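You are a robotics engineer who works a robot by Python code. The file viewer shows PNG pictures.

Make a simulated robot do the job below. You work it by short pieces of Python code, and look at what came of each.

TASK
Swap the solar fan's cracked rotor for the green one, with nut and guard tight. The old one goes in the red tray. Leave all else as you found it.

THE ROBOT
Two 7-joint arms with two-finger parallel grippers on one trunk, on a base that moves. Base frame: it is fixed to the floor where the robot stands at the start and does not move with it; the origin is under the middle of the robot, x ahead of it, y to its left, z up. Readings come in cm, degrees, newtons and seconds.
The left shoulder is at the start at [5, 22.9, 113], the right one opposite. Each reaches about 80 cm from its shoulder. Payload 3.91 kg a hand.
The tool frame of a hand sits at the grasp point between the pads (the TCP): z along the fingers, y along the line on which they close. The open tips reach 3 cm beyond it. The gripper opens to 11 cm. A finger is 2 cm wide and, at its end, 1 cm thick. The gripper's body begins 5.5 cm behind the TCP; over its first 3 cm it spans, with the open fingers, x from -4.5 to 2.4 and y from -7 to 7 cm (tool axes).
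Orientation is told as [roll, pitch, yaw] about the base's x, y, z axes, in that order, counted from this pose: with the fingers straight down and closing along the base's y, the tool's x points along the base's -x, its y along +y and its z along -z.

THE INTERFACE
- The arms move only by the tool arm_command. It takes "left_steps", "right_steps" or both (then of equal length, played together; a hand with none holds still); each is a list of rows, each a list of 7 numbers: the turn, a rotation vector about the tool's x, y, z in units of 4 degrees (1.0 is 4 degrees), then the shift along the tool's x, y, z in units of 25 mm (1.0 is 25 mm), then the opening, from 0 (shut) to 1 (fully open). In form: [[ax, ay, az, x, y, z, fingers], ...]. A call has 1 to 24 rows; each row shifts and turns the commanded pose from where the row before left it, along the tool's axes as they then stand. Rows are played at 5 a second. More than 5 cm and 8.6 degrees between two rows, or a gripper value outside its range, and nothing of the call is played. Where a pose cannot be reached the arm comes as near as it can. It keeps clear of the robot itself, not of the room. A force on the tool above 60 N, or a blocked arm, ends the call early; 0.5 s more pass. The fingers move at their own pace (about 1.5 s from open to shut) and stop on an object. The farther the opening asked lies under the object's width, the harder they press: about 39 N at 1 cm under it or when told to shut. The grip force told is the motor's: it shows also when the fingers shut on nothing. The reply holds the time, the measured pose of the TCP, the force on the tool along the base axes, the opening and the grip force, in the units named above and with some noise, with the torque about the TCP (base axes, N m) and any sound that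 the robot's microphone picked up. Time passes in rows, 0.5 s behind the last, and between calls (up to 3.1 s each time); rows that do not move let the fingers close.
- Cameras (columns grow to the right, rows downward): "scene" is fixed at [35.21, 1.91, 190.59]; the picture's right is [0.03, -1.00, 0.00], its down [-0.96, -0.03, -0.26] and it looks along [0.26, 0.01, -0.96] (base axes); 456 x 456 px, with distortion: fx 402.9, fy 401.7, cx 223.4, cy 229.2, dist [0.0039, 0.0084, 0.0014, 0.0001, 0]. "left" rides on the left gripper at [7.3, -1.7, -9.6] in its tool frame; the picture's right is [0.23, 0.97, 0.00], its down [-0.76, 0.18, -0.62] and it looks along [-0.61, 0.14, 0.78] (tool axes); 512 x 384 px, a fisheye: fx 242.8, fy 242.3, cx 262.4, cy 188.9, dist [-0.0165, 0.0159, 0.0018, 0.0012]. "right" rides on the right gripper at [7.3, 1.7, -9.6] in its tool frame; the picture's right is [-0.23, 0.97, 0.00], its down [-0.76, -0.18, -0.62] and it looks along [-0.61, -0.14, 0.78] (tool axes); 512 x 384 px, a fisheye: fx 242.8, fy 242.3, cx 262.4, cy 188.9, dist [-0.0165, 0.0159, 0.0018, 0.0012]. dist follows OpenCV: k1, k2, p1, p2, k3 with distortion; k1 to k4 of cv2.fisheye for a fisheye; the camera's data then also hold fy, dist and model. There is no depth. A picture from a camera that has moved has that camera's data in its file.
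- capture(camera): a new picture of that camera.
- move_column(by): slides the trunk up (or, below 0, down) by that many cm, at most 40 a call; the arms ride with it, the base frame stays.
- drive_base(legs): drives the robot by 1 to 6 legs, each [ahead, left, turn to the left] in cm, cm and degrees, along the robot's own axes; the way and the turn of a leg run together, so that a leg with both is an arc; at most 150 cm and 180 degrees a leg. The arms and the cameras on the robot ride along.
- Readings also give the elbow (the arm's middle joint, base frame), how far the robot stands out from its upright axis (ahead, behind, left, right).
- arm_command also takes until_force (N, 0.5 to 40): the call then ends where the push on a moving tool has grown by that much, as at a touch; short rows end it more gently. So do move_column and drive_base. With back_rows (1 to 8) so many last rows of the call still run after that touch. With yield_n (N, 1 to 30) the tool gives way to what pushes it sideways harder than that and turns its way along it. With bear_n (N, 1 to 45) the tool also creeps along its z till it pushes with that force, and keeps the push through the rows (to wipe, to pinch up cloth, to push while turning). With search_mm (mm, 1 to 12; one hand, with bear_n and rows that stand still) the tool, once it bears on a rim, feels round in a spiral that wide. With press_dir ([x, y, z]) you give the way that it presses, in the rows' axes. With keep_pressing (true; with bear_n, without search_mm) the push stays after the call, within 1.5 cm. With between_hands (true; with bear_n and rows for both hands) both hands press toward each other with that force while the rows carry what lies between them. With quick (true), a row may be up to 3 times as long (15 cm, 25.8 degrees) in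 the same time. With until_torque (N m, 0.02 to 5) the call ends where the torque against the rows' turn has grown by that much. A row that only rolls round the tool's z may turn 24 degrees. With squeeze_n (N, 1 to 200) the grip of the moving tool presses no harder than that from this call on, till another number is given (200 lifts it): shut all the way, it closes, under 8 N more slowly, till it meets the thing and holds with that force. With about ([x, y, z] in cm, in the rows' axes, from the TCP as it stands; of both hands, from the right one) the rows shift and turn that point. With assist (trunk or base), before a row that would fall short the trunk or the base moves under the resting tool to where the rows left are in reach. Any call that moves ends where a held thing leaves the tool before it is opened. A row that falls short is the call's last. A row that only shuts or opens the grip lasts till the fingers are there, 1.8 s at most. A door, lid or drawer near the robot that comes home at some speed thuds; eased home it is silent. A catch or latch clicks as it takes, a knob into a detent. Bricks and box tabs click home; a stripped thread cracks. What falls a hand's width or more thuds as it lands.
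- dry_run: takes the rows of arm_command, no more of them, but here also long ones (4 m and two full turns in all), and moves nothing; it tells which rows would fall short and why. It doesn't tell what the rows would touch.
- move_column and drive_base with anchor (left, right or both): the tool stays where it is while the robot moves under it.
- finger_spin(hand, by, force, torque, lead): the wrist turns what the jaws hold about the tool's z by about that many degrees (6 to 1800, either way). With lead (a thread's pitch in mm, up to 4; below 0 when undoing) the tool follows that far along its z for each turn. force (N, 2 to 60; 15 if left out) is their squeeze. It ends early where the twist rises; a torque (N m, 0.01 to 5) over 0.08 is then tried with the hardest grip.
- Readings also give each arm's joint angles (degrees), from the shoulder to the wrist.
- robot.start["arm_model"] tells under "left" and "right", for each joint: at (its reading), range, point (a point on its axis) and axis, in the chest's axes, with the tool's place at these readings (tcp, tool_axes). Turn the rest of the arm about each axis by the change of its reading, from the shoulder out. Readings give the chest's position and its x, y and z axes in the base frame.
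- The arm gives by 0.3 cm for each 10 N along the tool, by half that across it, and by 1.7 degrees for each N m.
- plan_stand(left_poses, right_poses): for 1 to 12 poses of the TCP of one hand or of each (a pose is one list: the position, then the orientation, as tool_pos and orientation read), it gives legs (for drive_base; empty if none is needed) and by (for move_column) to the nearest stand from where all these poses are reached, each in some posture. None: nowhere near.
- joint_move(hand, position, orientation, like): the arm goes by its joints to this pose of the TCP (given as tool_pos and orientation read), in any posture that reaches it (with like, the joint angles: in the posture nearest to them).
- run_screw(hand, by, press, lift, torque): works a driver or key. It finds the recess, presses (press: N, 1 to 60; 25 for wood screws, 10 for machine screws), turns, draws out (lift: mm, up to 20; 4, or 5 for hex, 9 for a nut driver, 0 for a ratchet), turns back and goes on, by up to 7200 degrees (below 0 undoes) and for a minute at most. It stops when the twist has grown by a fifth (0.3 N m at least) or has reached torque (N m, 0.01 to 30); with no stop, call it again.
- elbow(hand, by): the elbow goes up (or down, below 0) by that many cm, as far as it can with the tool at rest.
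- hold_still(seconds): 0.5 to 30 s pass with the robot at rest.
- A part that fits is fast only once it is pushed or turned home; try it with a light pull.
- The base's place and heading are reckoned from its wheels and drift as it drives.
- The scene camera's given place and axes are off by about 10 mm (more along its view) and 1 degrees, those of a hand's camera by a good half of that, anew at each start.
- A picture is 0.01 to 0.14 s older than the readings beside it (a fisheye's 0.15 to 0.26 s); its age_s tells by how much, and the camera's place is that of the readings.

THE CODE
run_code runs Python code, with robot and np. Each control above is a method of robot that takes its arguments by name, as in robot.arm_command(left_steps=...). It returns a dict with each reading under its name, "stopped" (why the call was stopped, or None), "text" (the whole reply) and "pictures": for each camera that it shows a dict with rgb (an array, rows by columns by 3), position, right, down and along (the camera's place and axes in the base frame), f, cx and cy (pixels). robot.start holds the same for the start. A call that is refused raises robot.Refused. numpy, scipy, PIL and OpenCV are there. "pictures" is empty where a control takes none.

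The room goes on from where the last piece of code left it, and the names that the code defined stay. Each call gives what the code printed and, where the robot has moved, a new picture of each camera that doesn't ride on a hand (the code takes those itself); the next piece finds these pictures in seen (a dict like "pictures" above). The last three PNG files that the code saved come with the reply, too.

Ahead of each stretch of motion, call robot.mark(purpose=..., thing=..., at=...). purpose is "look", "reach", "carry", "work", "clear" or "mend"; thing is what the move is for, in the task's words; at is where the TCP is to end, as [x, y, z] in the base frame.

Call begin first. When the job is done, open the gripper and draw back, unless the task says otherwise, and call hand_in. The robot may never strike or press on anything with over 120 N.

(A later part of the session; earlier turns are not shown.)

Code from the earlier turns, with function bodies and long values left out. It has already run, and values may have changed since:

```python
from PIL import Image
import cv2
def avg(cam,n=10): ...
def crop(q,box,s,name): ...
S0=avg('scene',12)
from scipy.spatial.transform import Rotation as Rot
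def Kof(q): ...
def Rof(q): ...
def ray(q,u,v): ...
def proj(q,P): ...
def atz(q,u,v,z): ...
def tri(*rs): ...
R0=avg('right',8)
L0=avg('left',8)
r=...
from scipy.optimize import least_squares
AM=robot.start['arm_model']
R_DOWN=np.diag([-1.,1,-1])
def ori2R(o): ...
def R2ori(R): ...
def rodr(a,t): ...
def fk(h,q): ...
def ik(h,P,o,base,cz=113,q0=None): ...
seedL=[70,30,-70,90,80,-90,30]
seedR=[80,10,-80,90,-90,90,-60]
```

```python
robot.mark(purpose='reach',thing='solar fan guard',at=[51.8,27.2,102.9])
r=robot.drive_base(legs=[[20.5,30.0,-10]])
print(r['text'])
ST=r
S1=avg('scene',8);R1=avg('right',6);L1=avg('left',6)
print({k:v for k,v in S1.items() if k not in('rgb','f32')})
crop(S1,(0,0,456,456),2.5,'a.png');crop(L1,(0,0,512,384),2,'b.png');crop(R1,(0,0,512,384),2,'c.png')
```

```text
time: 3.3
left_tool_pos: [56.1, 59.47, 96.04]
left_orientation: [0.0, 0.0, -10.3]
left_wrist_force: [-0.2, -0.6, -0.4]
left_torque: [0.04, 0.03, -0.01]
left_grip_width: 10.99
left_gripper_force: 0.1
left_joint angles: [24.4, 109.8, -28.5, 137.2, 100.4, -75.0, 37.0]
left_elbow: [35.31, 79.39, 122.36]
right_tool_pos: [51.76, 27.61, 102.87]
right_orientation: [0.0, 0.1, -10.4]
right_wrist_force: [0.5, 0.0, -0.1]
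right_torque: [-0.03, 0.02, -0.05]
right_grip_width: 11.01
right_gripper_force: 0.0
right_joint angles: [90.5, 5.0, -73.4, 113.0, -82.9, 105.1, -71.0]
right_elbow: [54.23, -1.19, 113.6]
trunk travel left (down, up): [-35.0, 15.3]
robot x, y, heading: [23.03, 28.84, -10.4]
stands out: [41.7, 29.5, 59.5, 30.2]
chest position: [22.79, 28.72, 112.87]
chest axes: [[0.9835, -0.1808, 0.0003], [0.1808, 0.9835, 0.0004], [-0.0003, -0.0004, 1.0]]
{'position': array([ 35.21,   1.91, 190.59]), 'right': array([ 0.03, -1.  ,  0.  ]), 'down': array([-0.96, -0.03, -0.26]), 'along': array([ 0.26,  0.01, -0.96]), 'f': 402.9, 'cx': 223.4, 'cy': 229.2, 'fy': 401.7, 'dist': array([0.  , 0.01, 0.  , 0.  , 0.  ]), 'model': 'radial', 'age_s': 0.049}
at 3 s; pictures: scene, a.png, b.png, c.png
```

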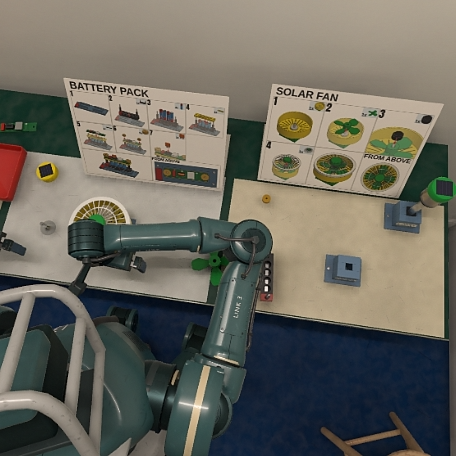

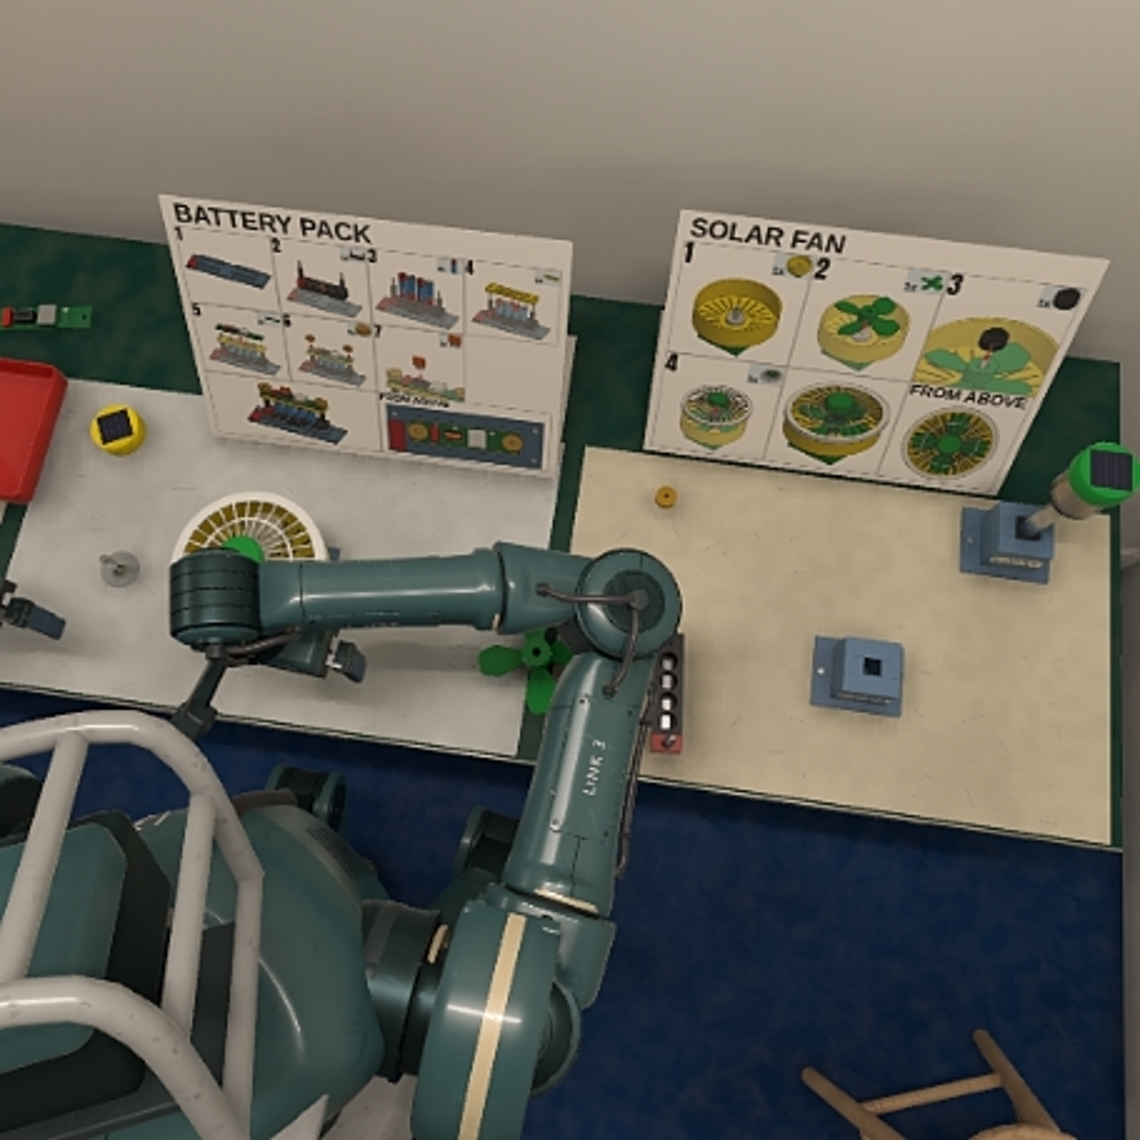

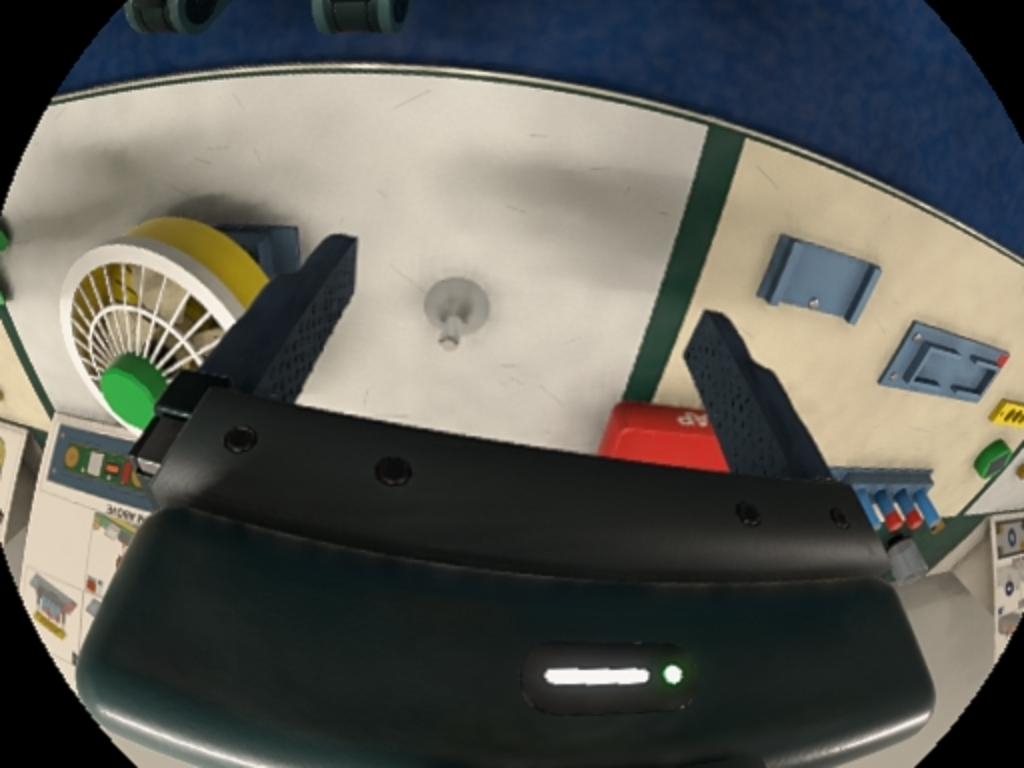

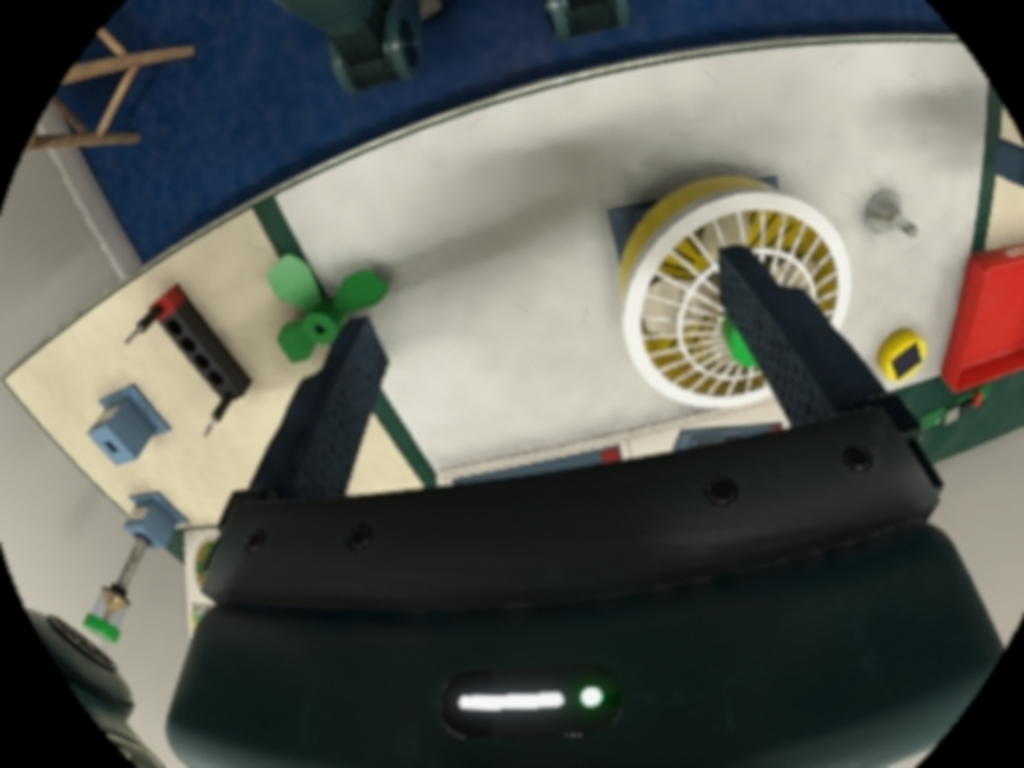

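```python
crop(L1,(20,95,170,225),8,'a.png');crop(R1,(295,75,445,215),8,'b.png')
for q in (L1,R1): print({k:v for k,v in q.items() if k not in('rgb','f32')})
```

```text
{'position': array([ 48.63,  59.1 , 105.5 ]), 'right': array([-0.05,  1.  ,  0.  ]), 'down': array([0.78, 0.04, 0.62]), 'along': array([ 0.62,  0.03, -0.78]), 'f': 242.8, 'cx': 262.4, 'cy': 188.9, 'fy': 242.3, 'dist': array([-0.02,  0.02,  0.  ,  0.  ]), 'model': 'fisheye', 'age_s': 0.241}
{'position': array([ 44.86,  30.62, 112.43]), 'right': array([ 0.4 ,  0.92, -0.  ]), 'down': array([ 0.72, -0.31,  0.62]), 'along': array([ 0.57, -0.25, -0.78]), 'f': 242.8, 'cx': 262.4, 'cy': 188.9, 'fy': 242.3, 'dist': array([-0.02,  0.02,  0.  ,  0.  ]), 'model': 'fisheye', 'age_s': 0.186}
at 3 s; pictures: a.png, b.png
```

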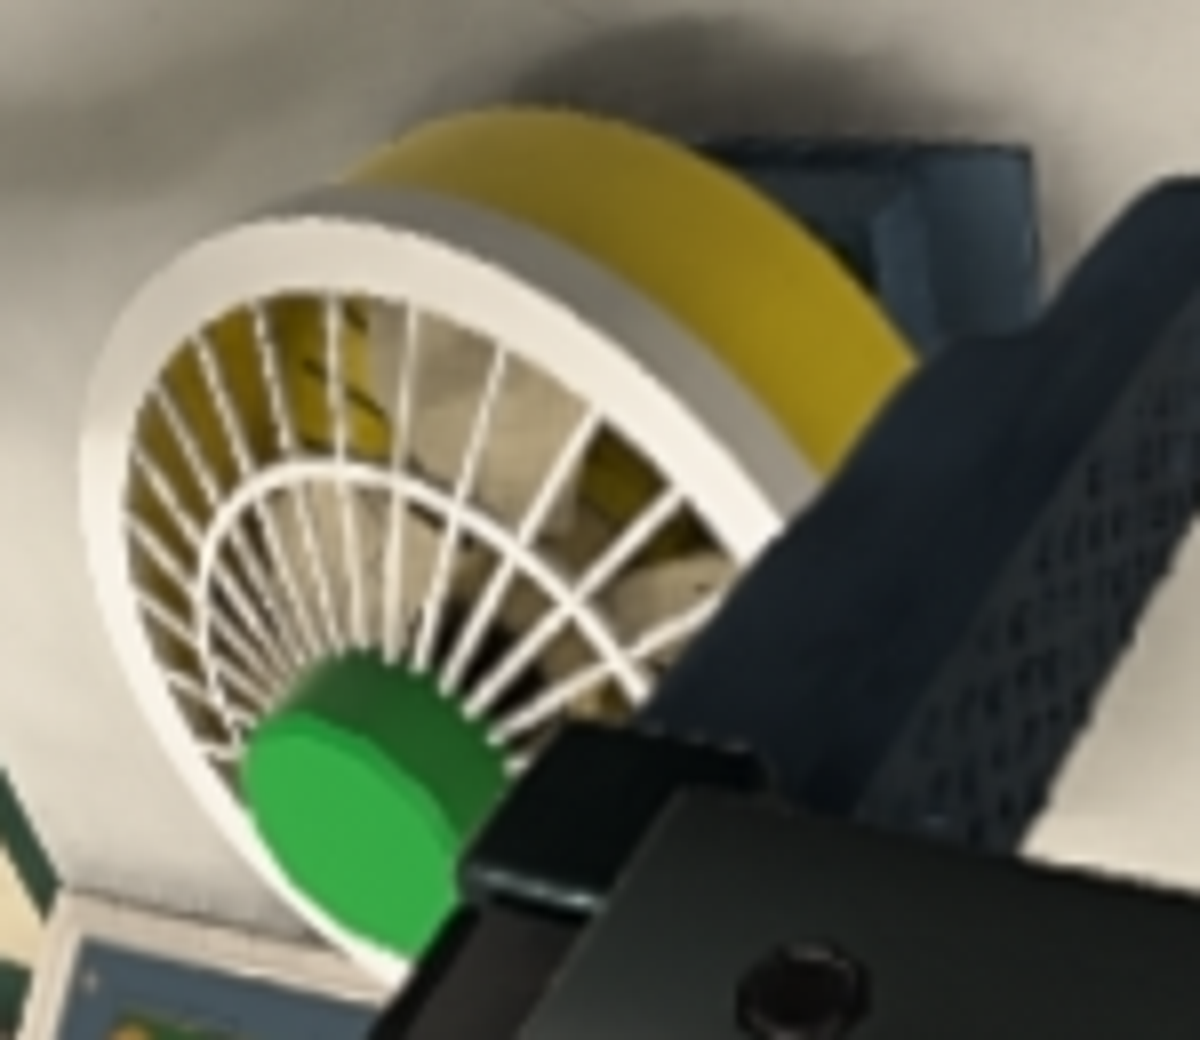

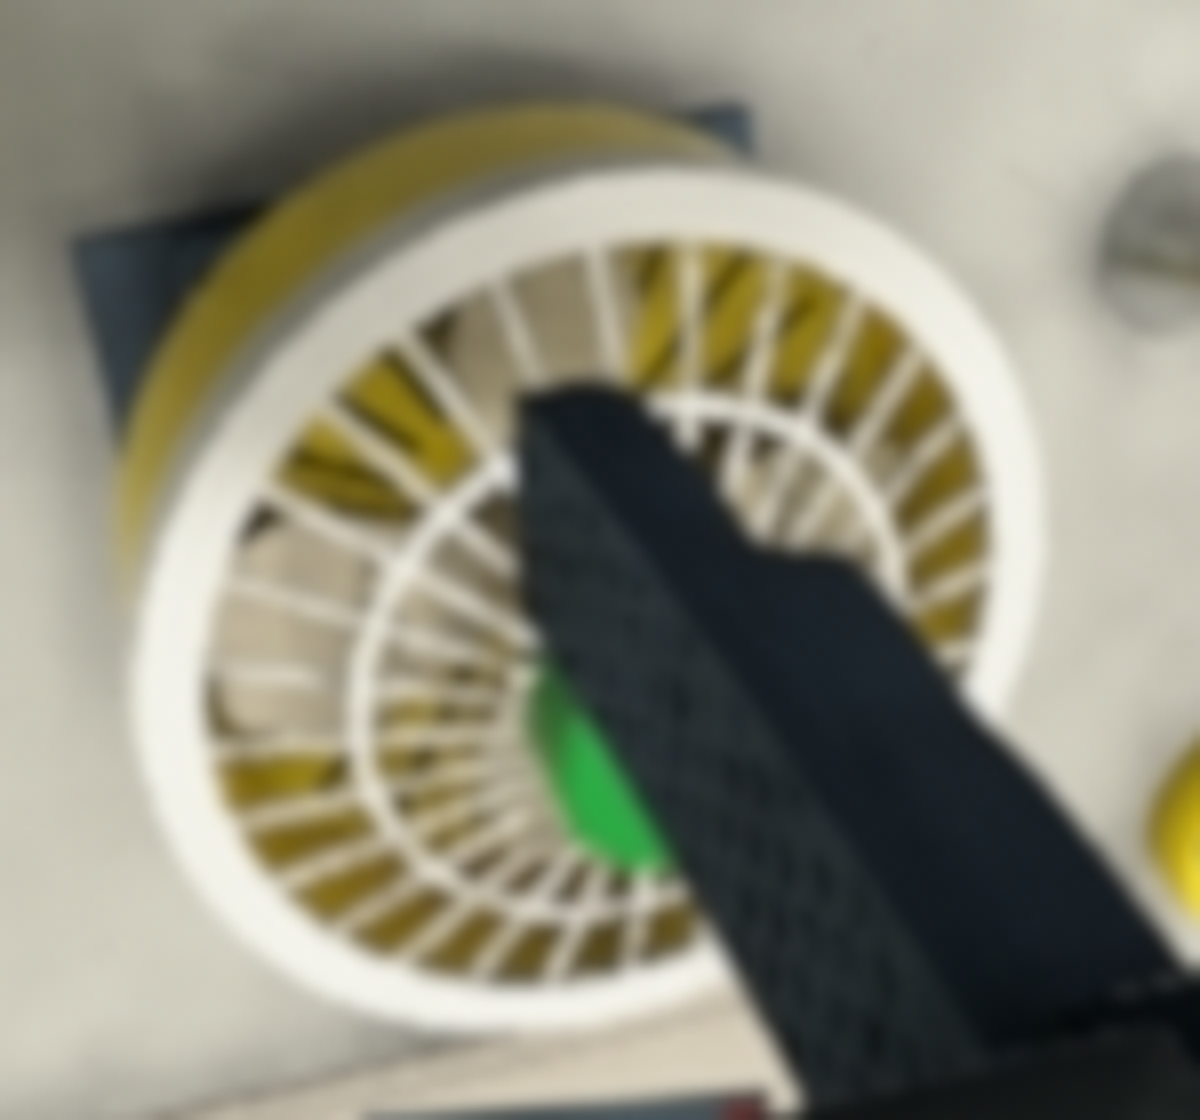

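```python
def cp(pts,box,s): return [(box[0]+x/s-.5,box[1]+y/s-.5) for x,y in pts]
def fitcirc(obs,x0,fixz=None,fixr=None):
    rs=[ray(q,*p) for q,ps in obs for p in ps];O=np.array([a for a,b in rs]);D=np.array([b for a,b in rs])
    def f(x):
        z=x[2] if fixz is None else fixz; r=x[3] if fixr is None else fixr
        P=O+D*((z-O[:,2])/D[:,2])[:,None];return np.r_[np.hypot(P[:,0]-x[0],P[:,1]-x[1])-r,1e-3*(x[2]-z),1e-3*(x[3]-r)]
    s=least_squares(f,x0);return s.x,round(float(np.sqrt(np.mean(s.fun[:-2]**2))),3)
ringL1=cp([(330,215),(240,228),(160,280),(100,370),(80,470),(92,580),(140,710),(210,820),(300,925),(440,240),(540,295),(640,375),(720,455),(775,525)],(20,95),8)
ringR1=cp([(680,165),(800,183),(920,250),(1010,370),(1047,520),(1025,660),(520,1033),(380,1008),(250,930),(160,810),(130,690),(160,550),(240,410),(380,270),(520,195),(640,1017)],(295,75),8)
ringS0=cp([(820,533),(700,560),(600,645),(545,780),(580,900),(680,980),(790,1005),(920,960),(1010,860),(1043,740),(1010,640),(920,558)],(0,130),8)
print('L+R',fitcirc([(L1,ringL1),(R1,ringR1)],[63,36,87,8]))
print('L+S',fitcirc([(L1,ringL1),(S0,ringS0)],[63,36,87,8]))
print('R+S',fitcirc([(S0,ringS0),(R1,ringR1)],[63,36,87,8]))
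for z in (86.5,87.5,88.5):
    print(z,[fitcirc([o],[63,36,z,8],fixz=z) for o in [(L1,ringL1),(R1,ringR1),(S0,ringS0)]])
knobL1=cp([(300,712),(262,728),(243,770),(258,835),(300,895),(360,945),(410,960),(360,732),(420,780),(458,840)],(20,95),8)
knobbL1=cp([(355,648),(400,660),(450,695),(490,742),(508,780),(320,660)],(20,95),8)
for z in (89,90,91,92): print(z,fitcirc([(L1,knobL1)],[63,36,z,2],fixz=z),fitcirc([(L1,knobbL1)],[63,36,z-2,2],fixz=z-2,fixr=2.2))
# common points
pts={'pegtop':((224.5,171.5),(455,114.5)),'fixc':(cp([(1030,150)],(20,95),8)[0],cp([(748,103)],(295,75),8)[0]),'matc':((353.5,62),(495,35))}
for k,(a,b) in pts.items(): print(k,tri(ray(L1,*a),ray(R1,*b)))
```

```text
L+R (array([63.76, 37.77, 87.33,  8.21]), 0.138)
L+S (array([63.92, 36.39, 86.38,  8.32]), 0.213)
R+S (array([63.79, 37.06, 87.14,  8.16]), 0.622)
86.5 [(array([64.35, 36.8 , 86.5 ,  8.64]), 0.093), (array([64.5 , 38.  , 86.5 ,  8.42]), 0.078), (array([63.8 , 36.26, 86.5 ,  8.21]), 0.073)]
87.5 [(array([63.52, 37.98, 87.5 ,  8.18]), 0.088), (array([63.74, 37.71, 87.5 ,  8.09]), 0.075), (array([63.53, 35.93, 87.5 ,  8.14]), 0.072)]
88.5 [(array([62.69, 39.15, 88.5 ,  7.73]), 0.083), (array([62.98, 37.43, 88.5 ,  7.77]), 0.072), (array([63.25, 35.6 , 88.5 ,  8.06]), 0.071)]
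89 (array([64.65, 36.17, 89.  ,  2.5 ]), 0.088) (array([64.63, 35.73, 87.  ,  2.2 ]), 0.007)
90 (array([63.68, 37.56, 90.  ,  2.35]), 0.083) (array([63.89, 36.91, 88.  ,  2.2 ]), 0.035)
91 (array([62.71, 38.95, 91.  ,  2.2 ]), 0.077) (array([63.14, 38.08, 89.  ,  2.2 ]), 0.06)
92 (array([61.74, 40.34, 92.  ,  2.05]), 0.072) (array([62.39, 39.26, 90.  ,  2.2 ]), 0.082)
pegtop (array([65.01, 55.42, 82.17]), [0.1493278002414777, 0.14932780024149497])
fixc (array([58.98, 45.15, 78.31]), [0.1874216458033463, 0.18742164580334453])
matc (array([52.76, 68.7 , 79.67]), [1.4299658978527838, 1.4299658978527814])
at 3 s; pictures: none, as the robot has not moved
```

```python
from scipy.spatial.transform import Slerp
r=robot.capture(camera='right');print(r.keys());print(r['text'])
def pose(h): return np.array(ST[h+'_tool_pos'],float),ori2R(ST[h+'_orientation'])
GRIP={'left':1.0,'right':1.0}
def path(h,pts,ori,grip=None,n=None,v=3.5,w=7.5,start=None,cut=3.0,gspan=(0,1),ospan=(0,1)):
    """rows along a corner-rounded polyline, eased at both ends"""
    p0,R0_=pose(h) if start is None else start
    P=[p0]+[np.array(p,float) for p in pts]
    dense=[P[0]]
    for i in range(1,len(P)-1):
        a,b,c=P[i-1],P[i],P[i+1];la=np.linalg.norm(b-a);lc=np.linalg.norm(c-b)
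        s=b+(a-b)/la*min(cut,la/2);e=b+(c-b)/lc*min(cut,lc/2)
        dense+=[(1-t)**2*s+2*t*(1-t)*b+t*t*e for t in np.linspace(0,1,12)]
    dense.append(P[-1]);dense=np.array(dense)
    L=np.r_[0,np.cumsum(np.linalg.norm(np.diff(dense,axis=0),axis=1))]
    R1_=ori2R(ori);rv=Rot.from_matrix(R0_.T@R1_).as_rotvec();ang=np.degrees(np.linalg.norm(rv))
    if n is None: n=int(np.ceil(max(L[-1]/v,ang/w/(ospan[1]-ospan[0]),0.5)+1.5))
    wt=np.ones(n)
    if n>=5: wt[[0,-1]]=.45;wt[[1,-2]]=.8
    elif n>=3: wt[[0,-1]]=.6
    s=np.cumsum(wt)/wt.sum()
    g0=GRIP[h];g1=g0 if grip is None else grip
    rows=[];p=p0;R=R0_
    for t in s:
        pn=np.array([np.interp(t*L[-1],L,dense[:,k]) for k in range(3)])
        Rn=R0_@Rot.from_rotvec(rv*np.clip((t-ospan[0])/(ospan[1]-ospan[0]),0,1)).as_matrix()
        g=g0+(g1-g0)*np.clip((t-gspan[0])/(gspan[1]-gspan[0]),0,1)
        rows.append([float(x) for x in np.r_[np.degrees(Rot.from_matrix(R.T@Rn).as_rotvec())/4,R.T@(pn-p)/2.5,g]]);p=pn;R=Rn
    return rows
def show(r,h):
    print('t',r['time'],'stopped:',r['stopped'])
    for hh in ([h] if h in('left','right') else ['left','right']):
        print(hh,'pos',r[hh+'_tool_pos'],'ori',r[hh+'_orientation'],'F',r[hh+'_wrist_force'],'T',r[hh+'_torque'],'w',r[hh+'_grip_width'],'gf',r[hh+'_gripper_force'],'q',r[hh+'_joint angles'],'el',r[hh+'_elbow'])
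    for l in r['text'].split('\n'):
        if not l.startswith(('time','left_','right_','trunk','robot x','stands','chest axes')): print('  |',l)
def cmd(h,rows,**kw):
    global ST
    r=robot.arm_command(**{h+'_steps':rows},**kw);ST=r;GRIP[h]=rows[-1][6];show(r,h);return r
rows=path('right',[[63.75,37.75,99],[63.75,37.75,95.5]],[0,0,-90],grip=0.68)
print(len(rows));print(robot.dry_run(right_steps=rows)['text'])
```

```text
dict_keys(['stopped', 'text', 'taken', 'pictures'])
taken
13
every row is in reach
at 3 s; pictures: scene
```

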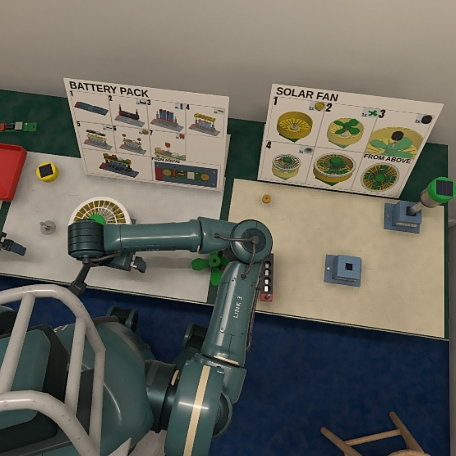

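```python
L1['tool']=pose('left');R1['tool']=pose('right')
robot.mark(purpose='reach',thing='guard',at=[63.75,37.75,91.6])
r=cmd('right',rows)
def look(h,n=6):
    q=avg(h,n);q['tool']=pose(h);return q
R2=look('right');L2=look('left')
crop(R2,(0,0,512,384),2.5,'a.png');crop(L2,(0,60,256,300),4,'b.png')
```

```text
t 6.3 stopped: None
right pos [63.73, 37.79, 95.59] ori [0.0, -0.1, -89.9] F [0.3, -0.1, -0.2] T [-0.02, 0.0, -0.01] w 7.45 gf 0.1 q [92.4, -14.1, -89.4, 72.2, -87.9, 90.9, -14.1] el [54.72, 9.15, 114.03]
  | right joints allow a turn about the tool's z of: [190.0, -150.0]
  | chest position: [22.93, 28.58, 112.89]
at 6 s; pictures: scene, a.png, b.png
```

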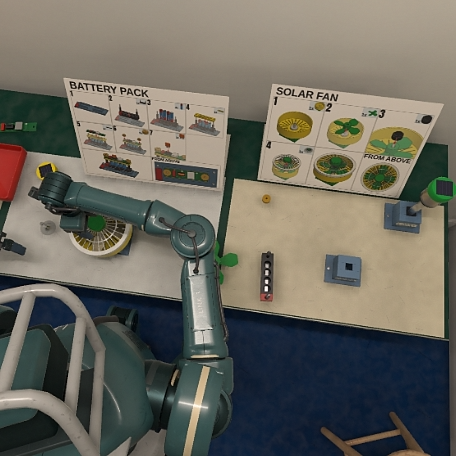

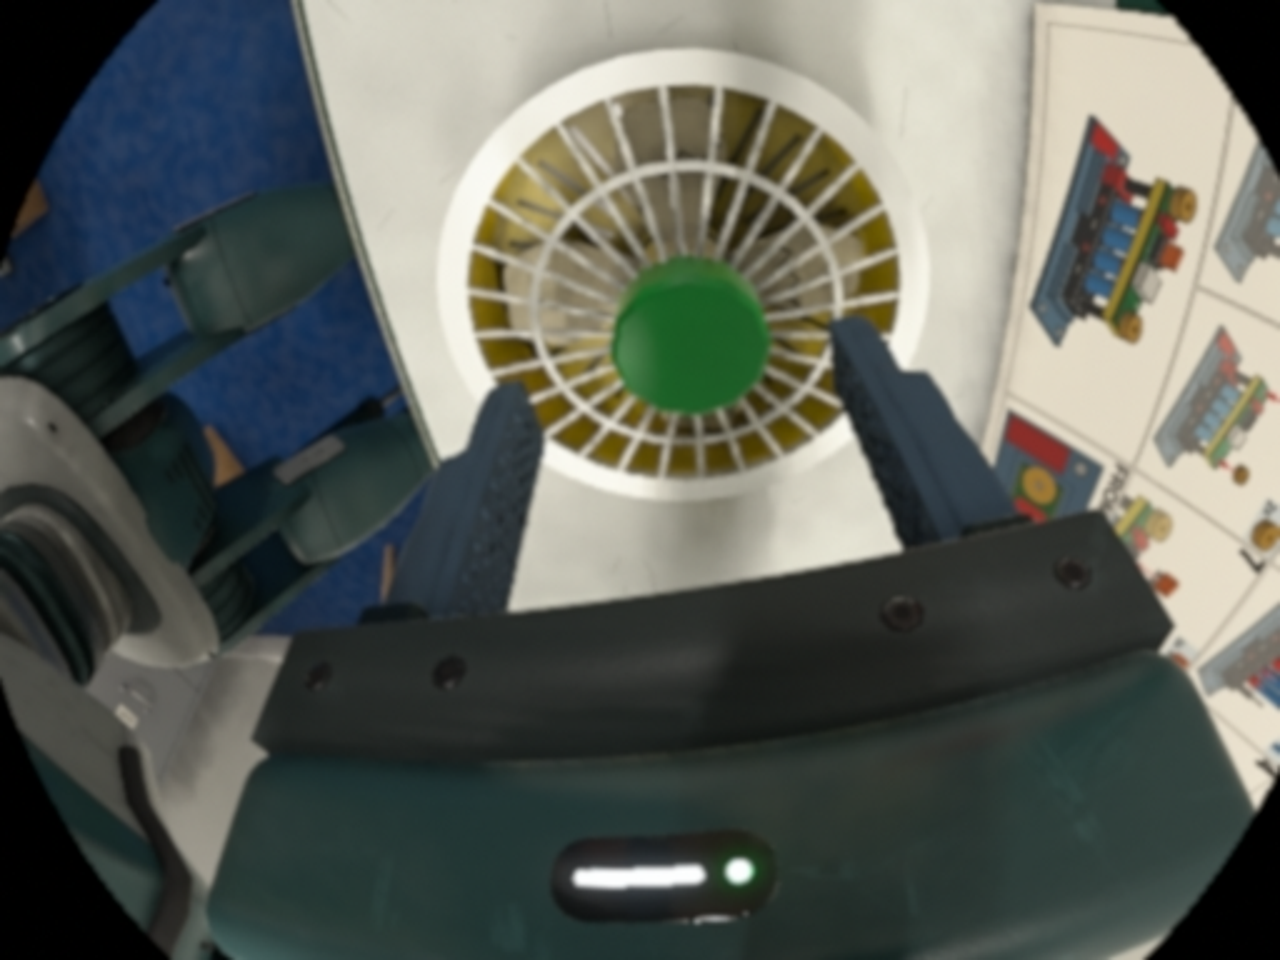

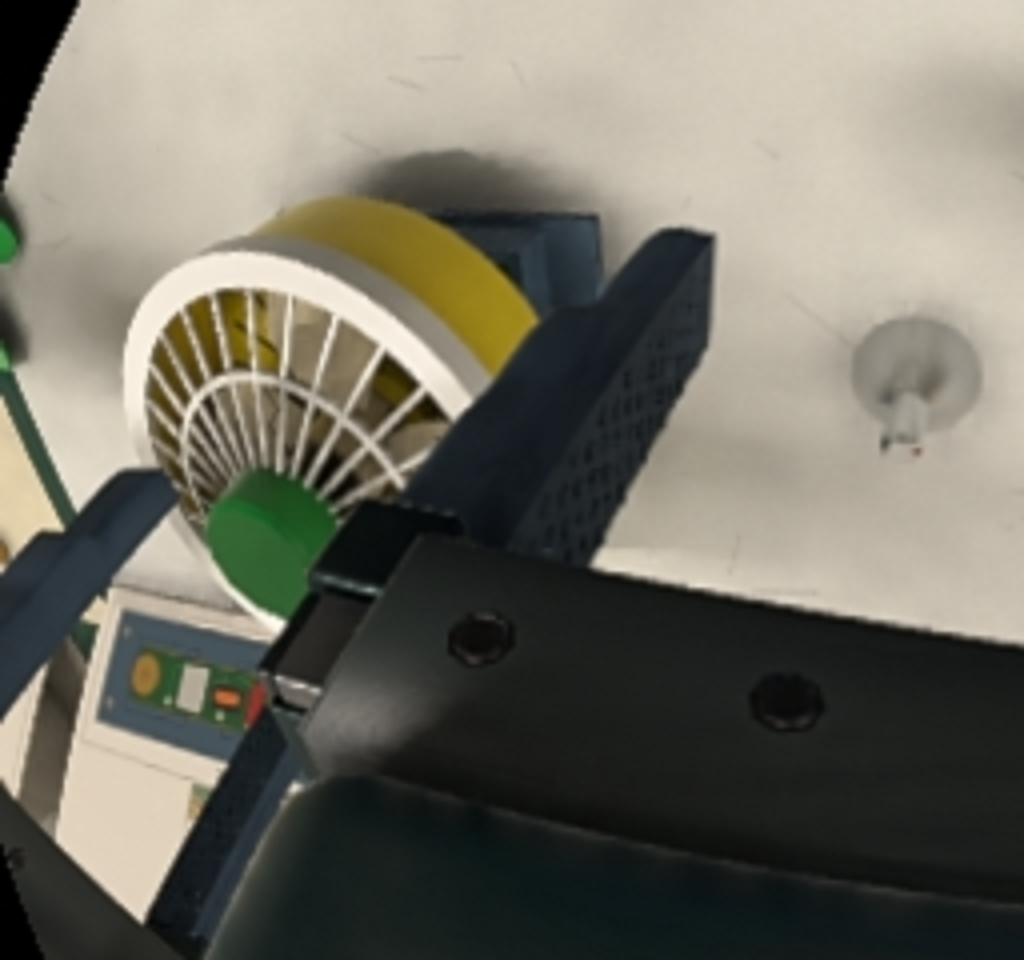

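```python
from PIL import ImageDraw
def overlay(q,box,s,name,lines=(),dots=(),gain=1.0):
    a=(255*np.clip(q['f32']/255,0,1)**(1/gain)).astype(np.uint8)
    im=Image.fromarray(a).crop(box);im=im.resize((int(im.width*s),int(im.height*s)),Image.BICUBIC);d=ImageDraw.Draw(im)
    tp=lambda P:[((u+.5-box[0])*s,(v+.5-box[1])*s) for u,v in proj(q,P)]
    for l in lines: d.line(tp(l),fill=(255,0,0),width=1)
    if len(dots):
        for x,y in tp(dots): d.ellipse([x-2,y-2,x+2,y+2],fill=(255,0,255))
    im.save(name)
def circ(x,y,z,r,n=73): t=np.linspace(0,2*np.pi,n);return np.c_[x+r*np.cos(t),y+r*np.sin(t),np.full(n,z)]
def fing(q,w):
    p,R=q['tool'];out=[]
    for s in(-1,1): out.append(np.array([[1,s*w/2,-3],[1,s*w/2,3],[-1,s*w/2,3],[-1,s*w/2,-3]])@R.T+p);out.append(np.array([[1,s*w/2,3],[1,s*(w/2+1),3]])@R.T+p)
    return out
overlay(R2,(160,10,400,260),5,'a.png',fing(R2,7.46)+[circ(63.75,37.75,87.33,8.2),circ(63.75,37.75,90.1,2.3)],gain=1.4)
overlay(R1,(130,100,430,260),4.5,'b.png',fing(R1,11),gain=1.8)
overlay(L1,(100,100,400,260),4.5,'c.png',fing(L1,11),gain=1.8)
```

```text
at 6 s; pictures: a.png, b.png, c.png
```

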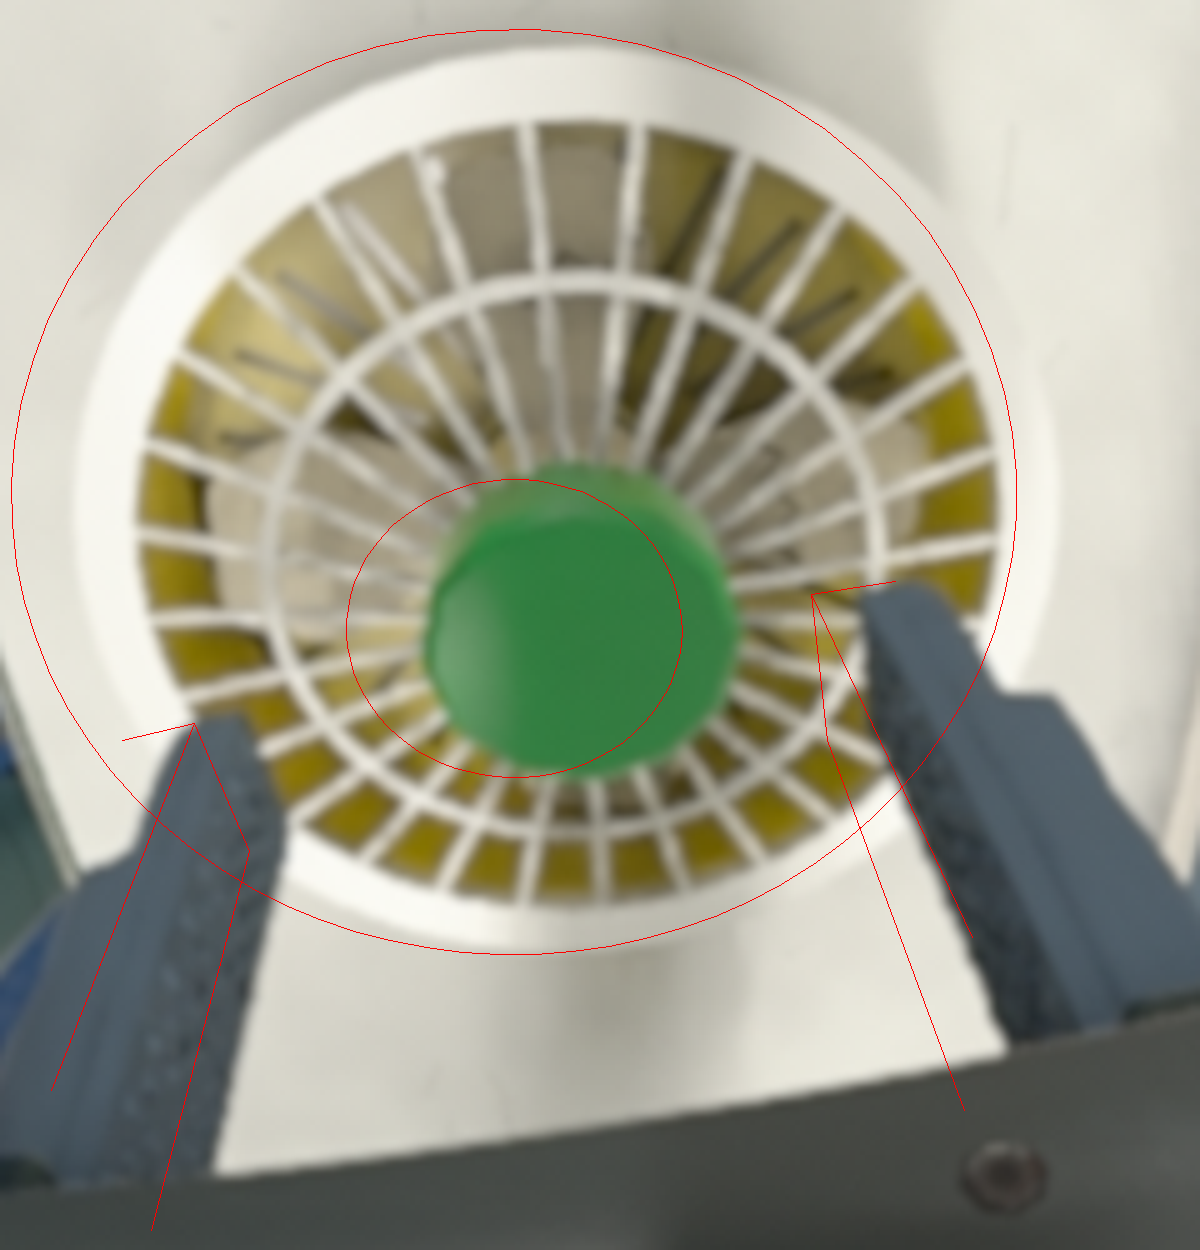

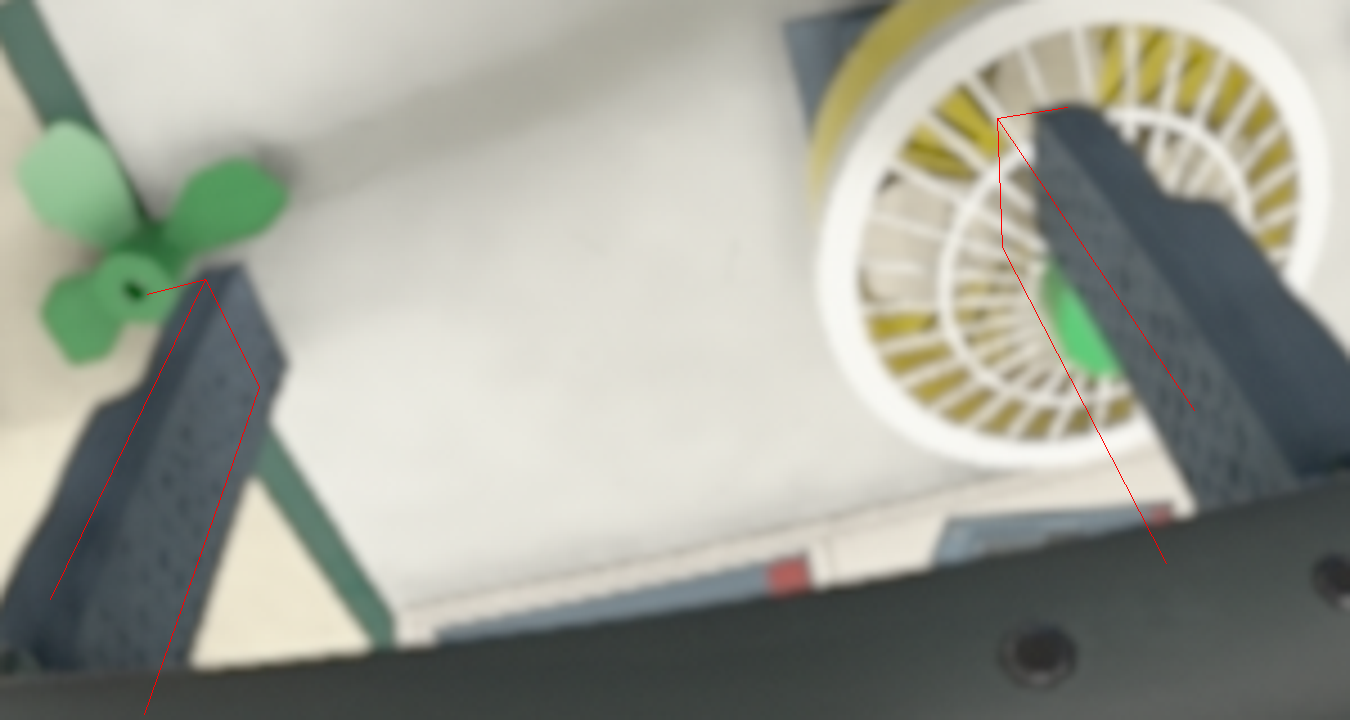

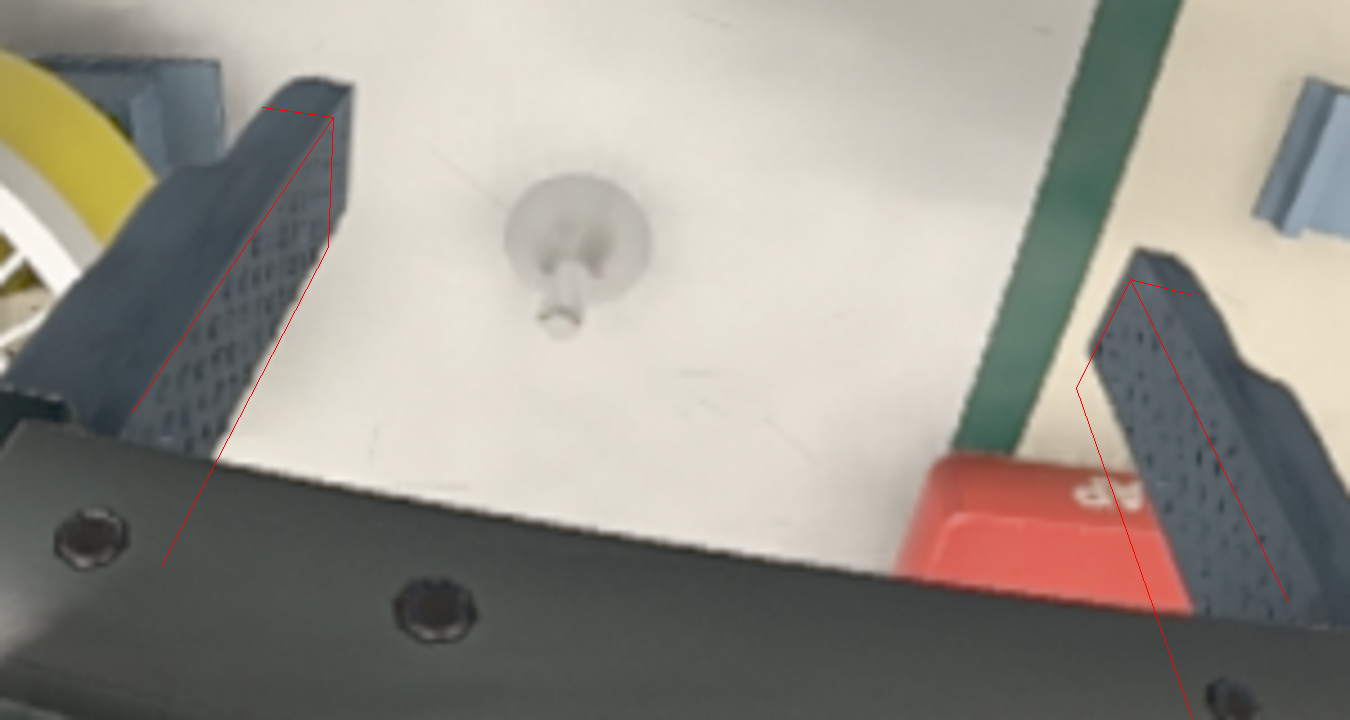

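```python
def tiles(items,name,half=12,s=10,gain=1.3,cols=5):
    W=2*half*s;n=len(items);im=Image.new('RGB',(W*cols,W*((n+cols-1)//cols)))
    for i,(lab,q,(u,v)) in enumerate(items):
        M=np.array([[1/s,0,u-half+.5/s],[0,1/s,v-half+.5/s]])
        a=cv2.warpAffine(q['f32'],M,(W,W),flags=cv2.INTER_CUBIC|cv2.WARP_INVERSE_MAP)
        lo,hi=np.percentile(a,0.5),np.percentile(a,99.5);a=(255*np.clip((a-lo)/(hi-lo+1e-6),0,1)**(1/gain)).astype(np.uint8)
        t=Image.fromarray(a);d=ImageDraw.Draw(t);c=W//2
        for l in([c-14,c,c-4,c],[c+4,c,c+14,c],[c,c-14,c,c-4],[c,c+4,c,c+14]): d.line(l,fill=(255,0,255))
        d.text((3,3),'%s %.1f %.1f'%(lab,u,v),fill=(255,0,0));d.rectangle([0,0,W-1,W-1],outline=(0,0,0))
        im.paste(t,((i%cols)*W,(i//cols)*W))
    im.save(name)
V={'L0':L0,'R0':R0,'L1':L1,'R1':R1,'R2':R2,'S0':S0,'L2':L2}
L0['tool']=(np.array(robot.start['left_tool_pos']),ori2R(robot.start['left_orientation']));R0['tool']=(np.array(robot.start['right_tool_pos']),ori2R(robot.start['right_orientation']))
scr={'L1':[(120,219),(196.2,235),(373.7,256.2),(419.7,258.2)],'R2':[(127,270),(179.3,268.3),(360.5,244.8),(428.5,228.8)]}
OBS={'fixc':{'L1':(148.3,113.3),'R1':(388,87.6)},
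 'fixd':{'R1':(303.8,104.6),'S0':(128.2,254.6)},
 'pegtop':{'L1':(224.2,171.3),'R1':(455,114.7),'S0':(41,222.8)},
 'hub':{'R1':(159.2,164.1),'S0':(214,260.3),'R0':(307,223.4)},
 'matw':{'R1':(136.5,98.5),'S0':(206.2,301.7),'R0':(307.3,166.7)},
 'matb':{'R1':(126.5,103),'S0':(215,303),'R0':(294.2,167.8)},
 'matc':{'L1':(353.7,61.8),'R1':(495,21)},
 'cardR':{'L1':(28,206.5),'R1':(217,235),'R2':(414,1),'S0':(222,191)},
 'matr':{'R1':(2.5,190),'S0':(443.5,336.5),'R0':(50,198)},
 }
tiles([(k,V[k],p) for k in scr for p in scr[k]],'a.png',half=14,cols=4)
tiles([(n+k,V[k],p) for n in OBS for k,p in OBS[n].items()],'b.png')
```

```text
at 6 s; pictures: a.png, b.png
```

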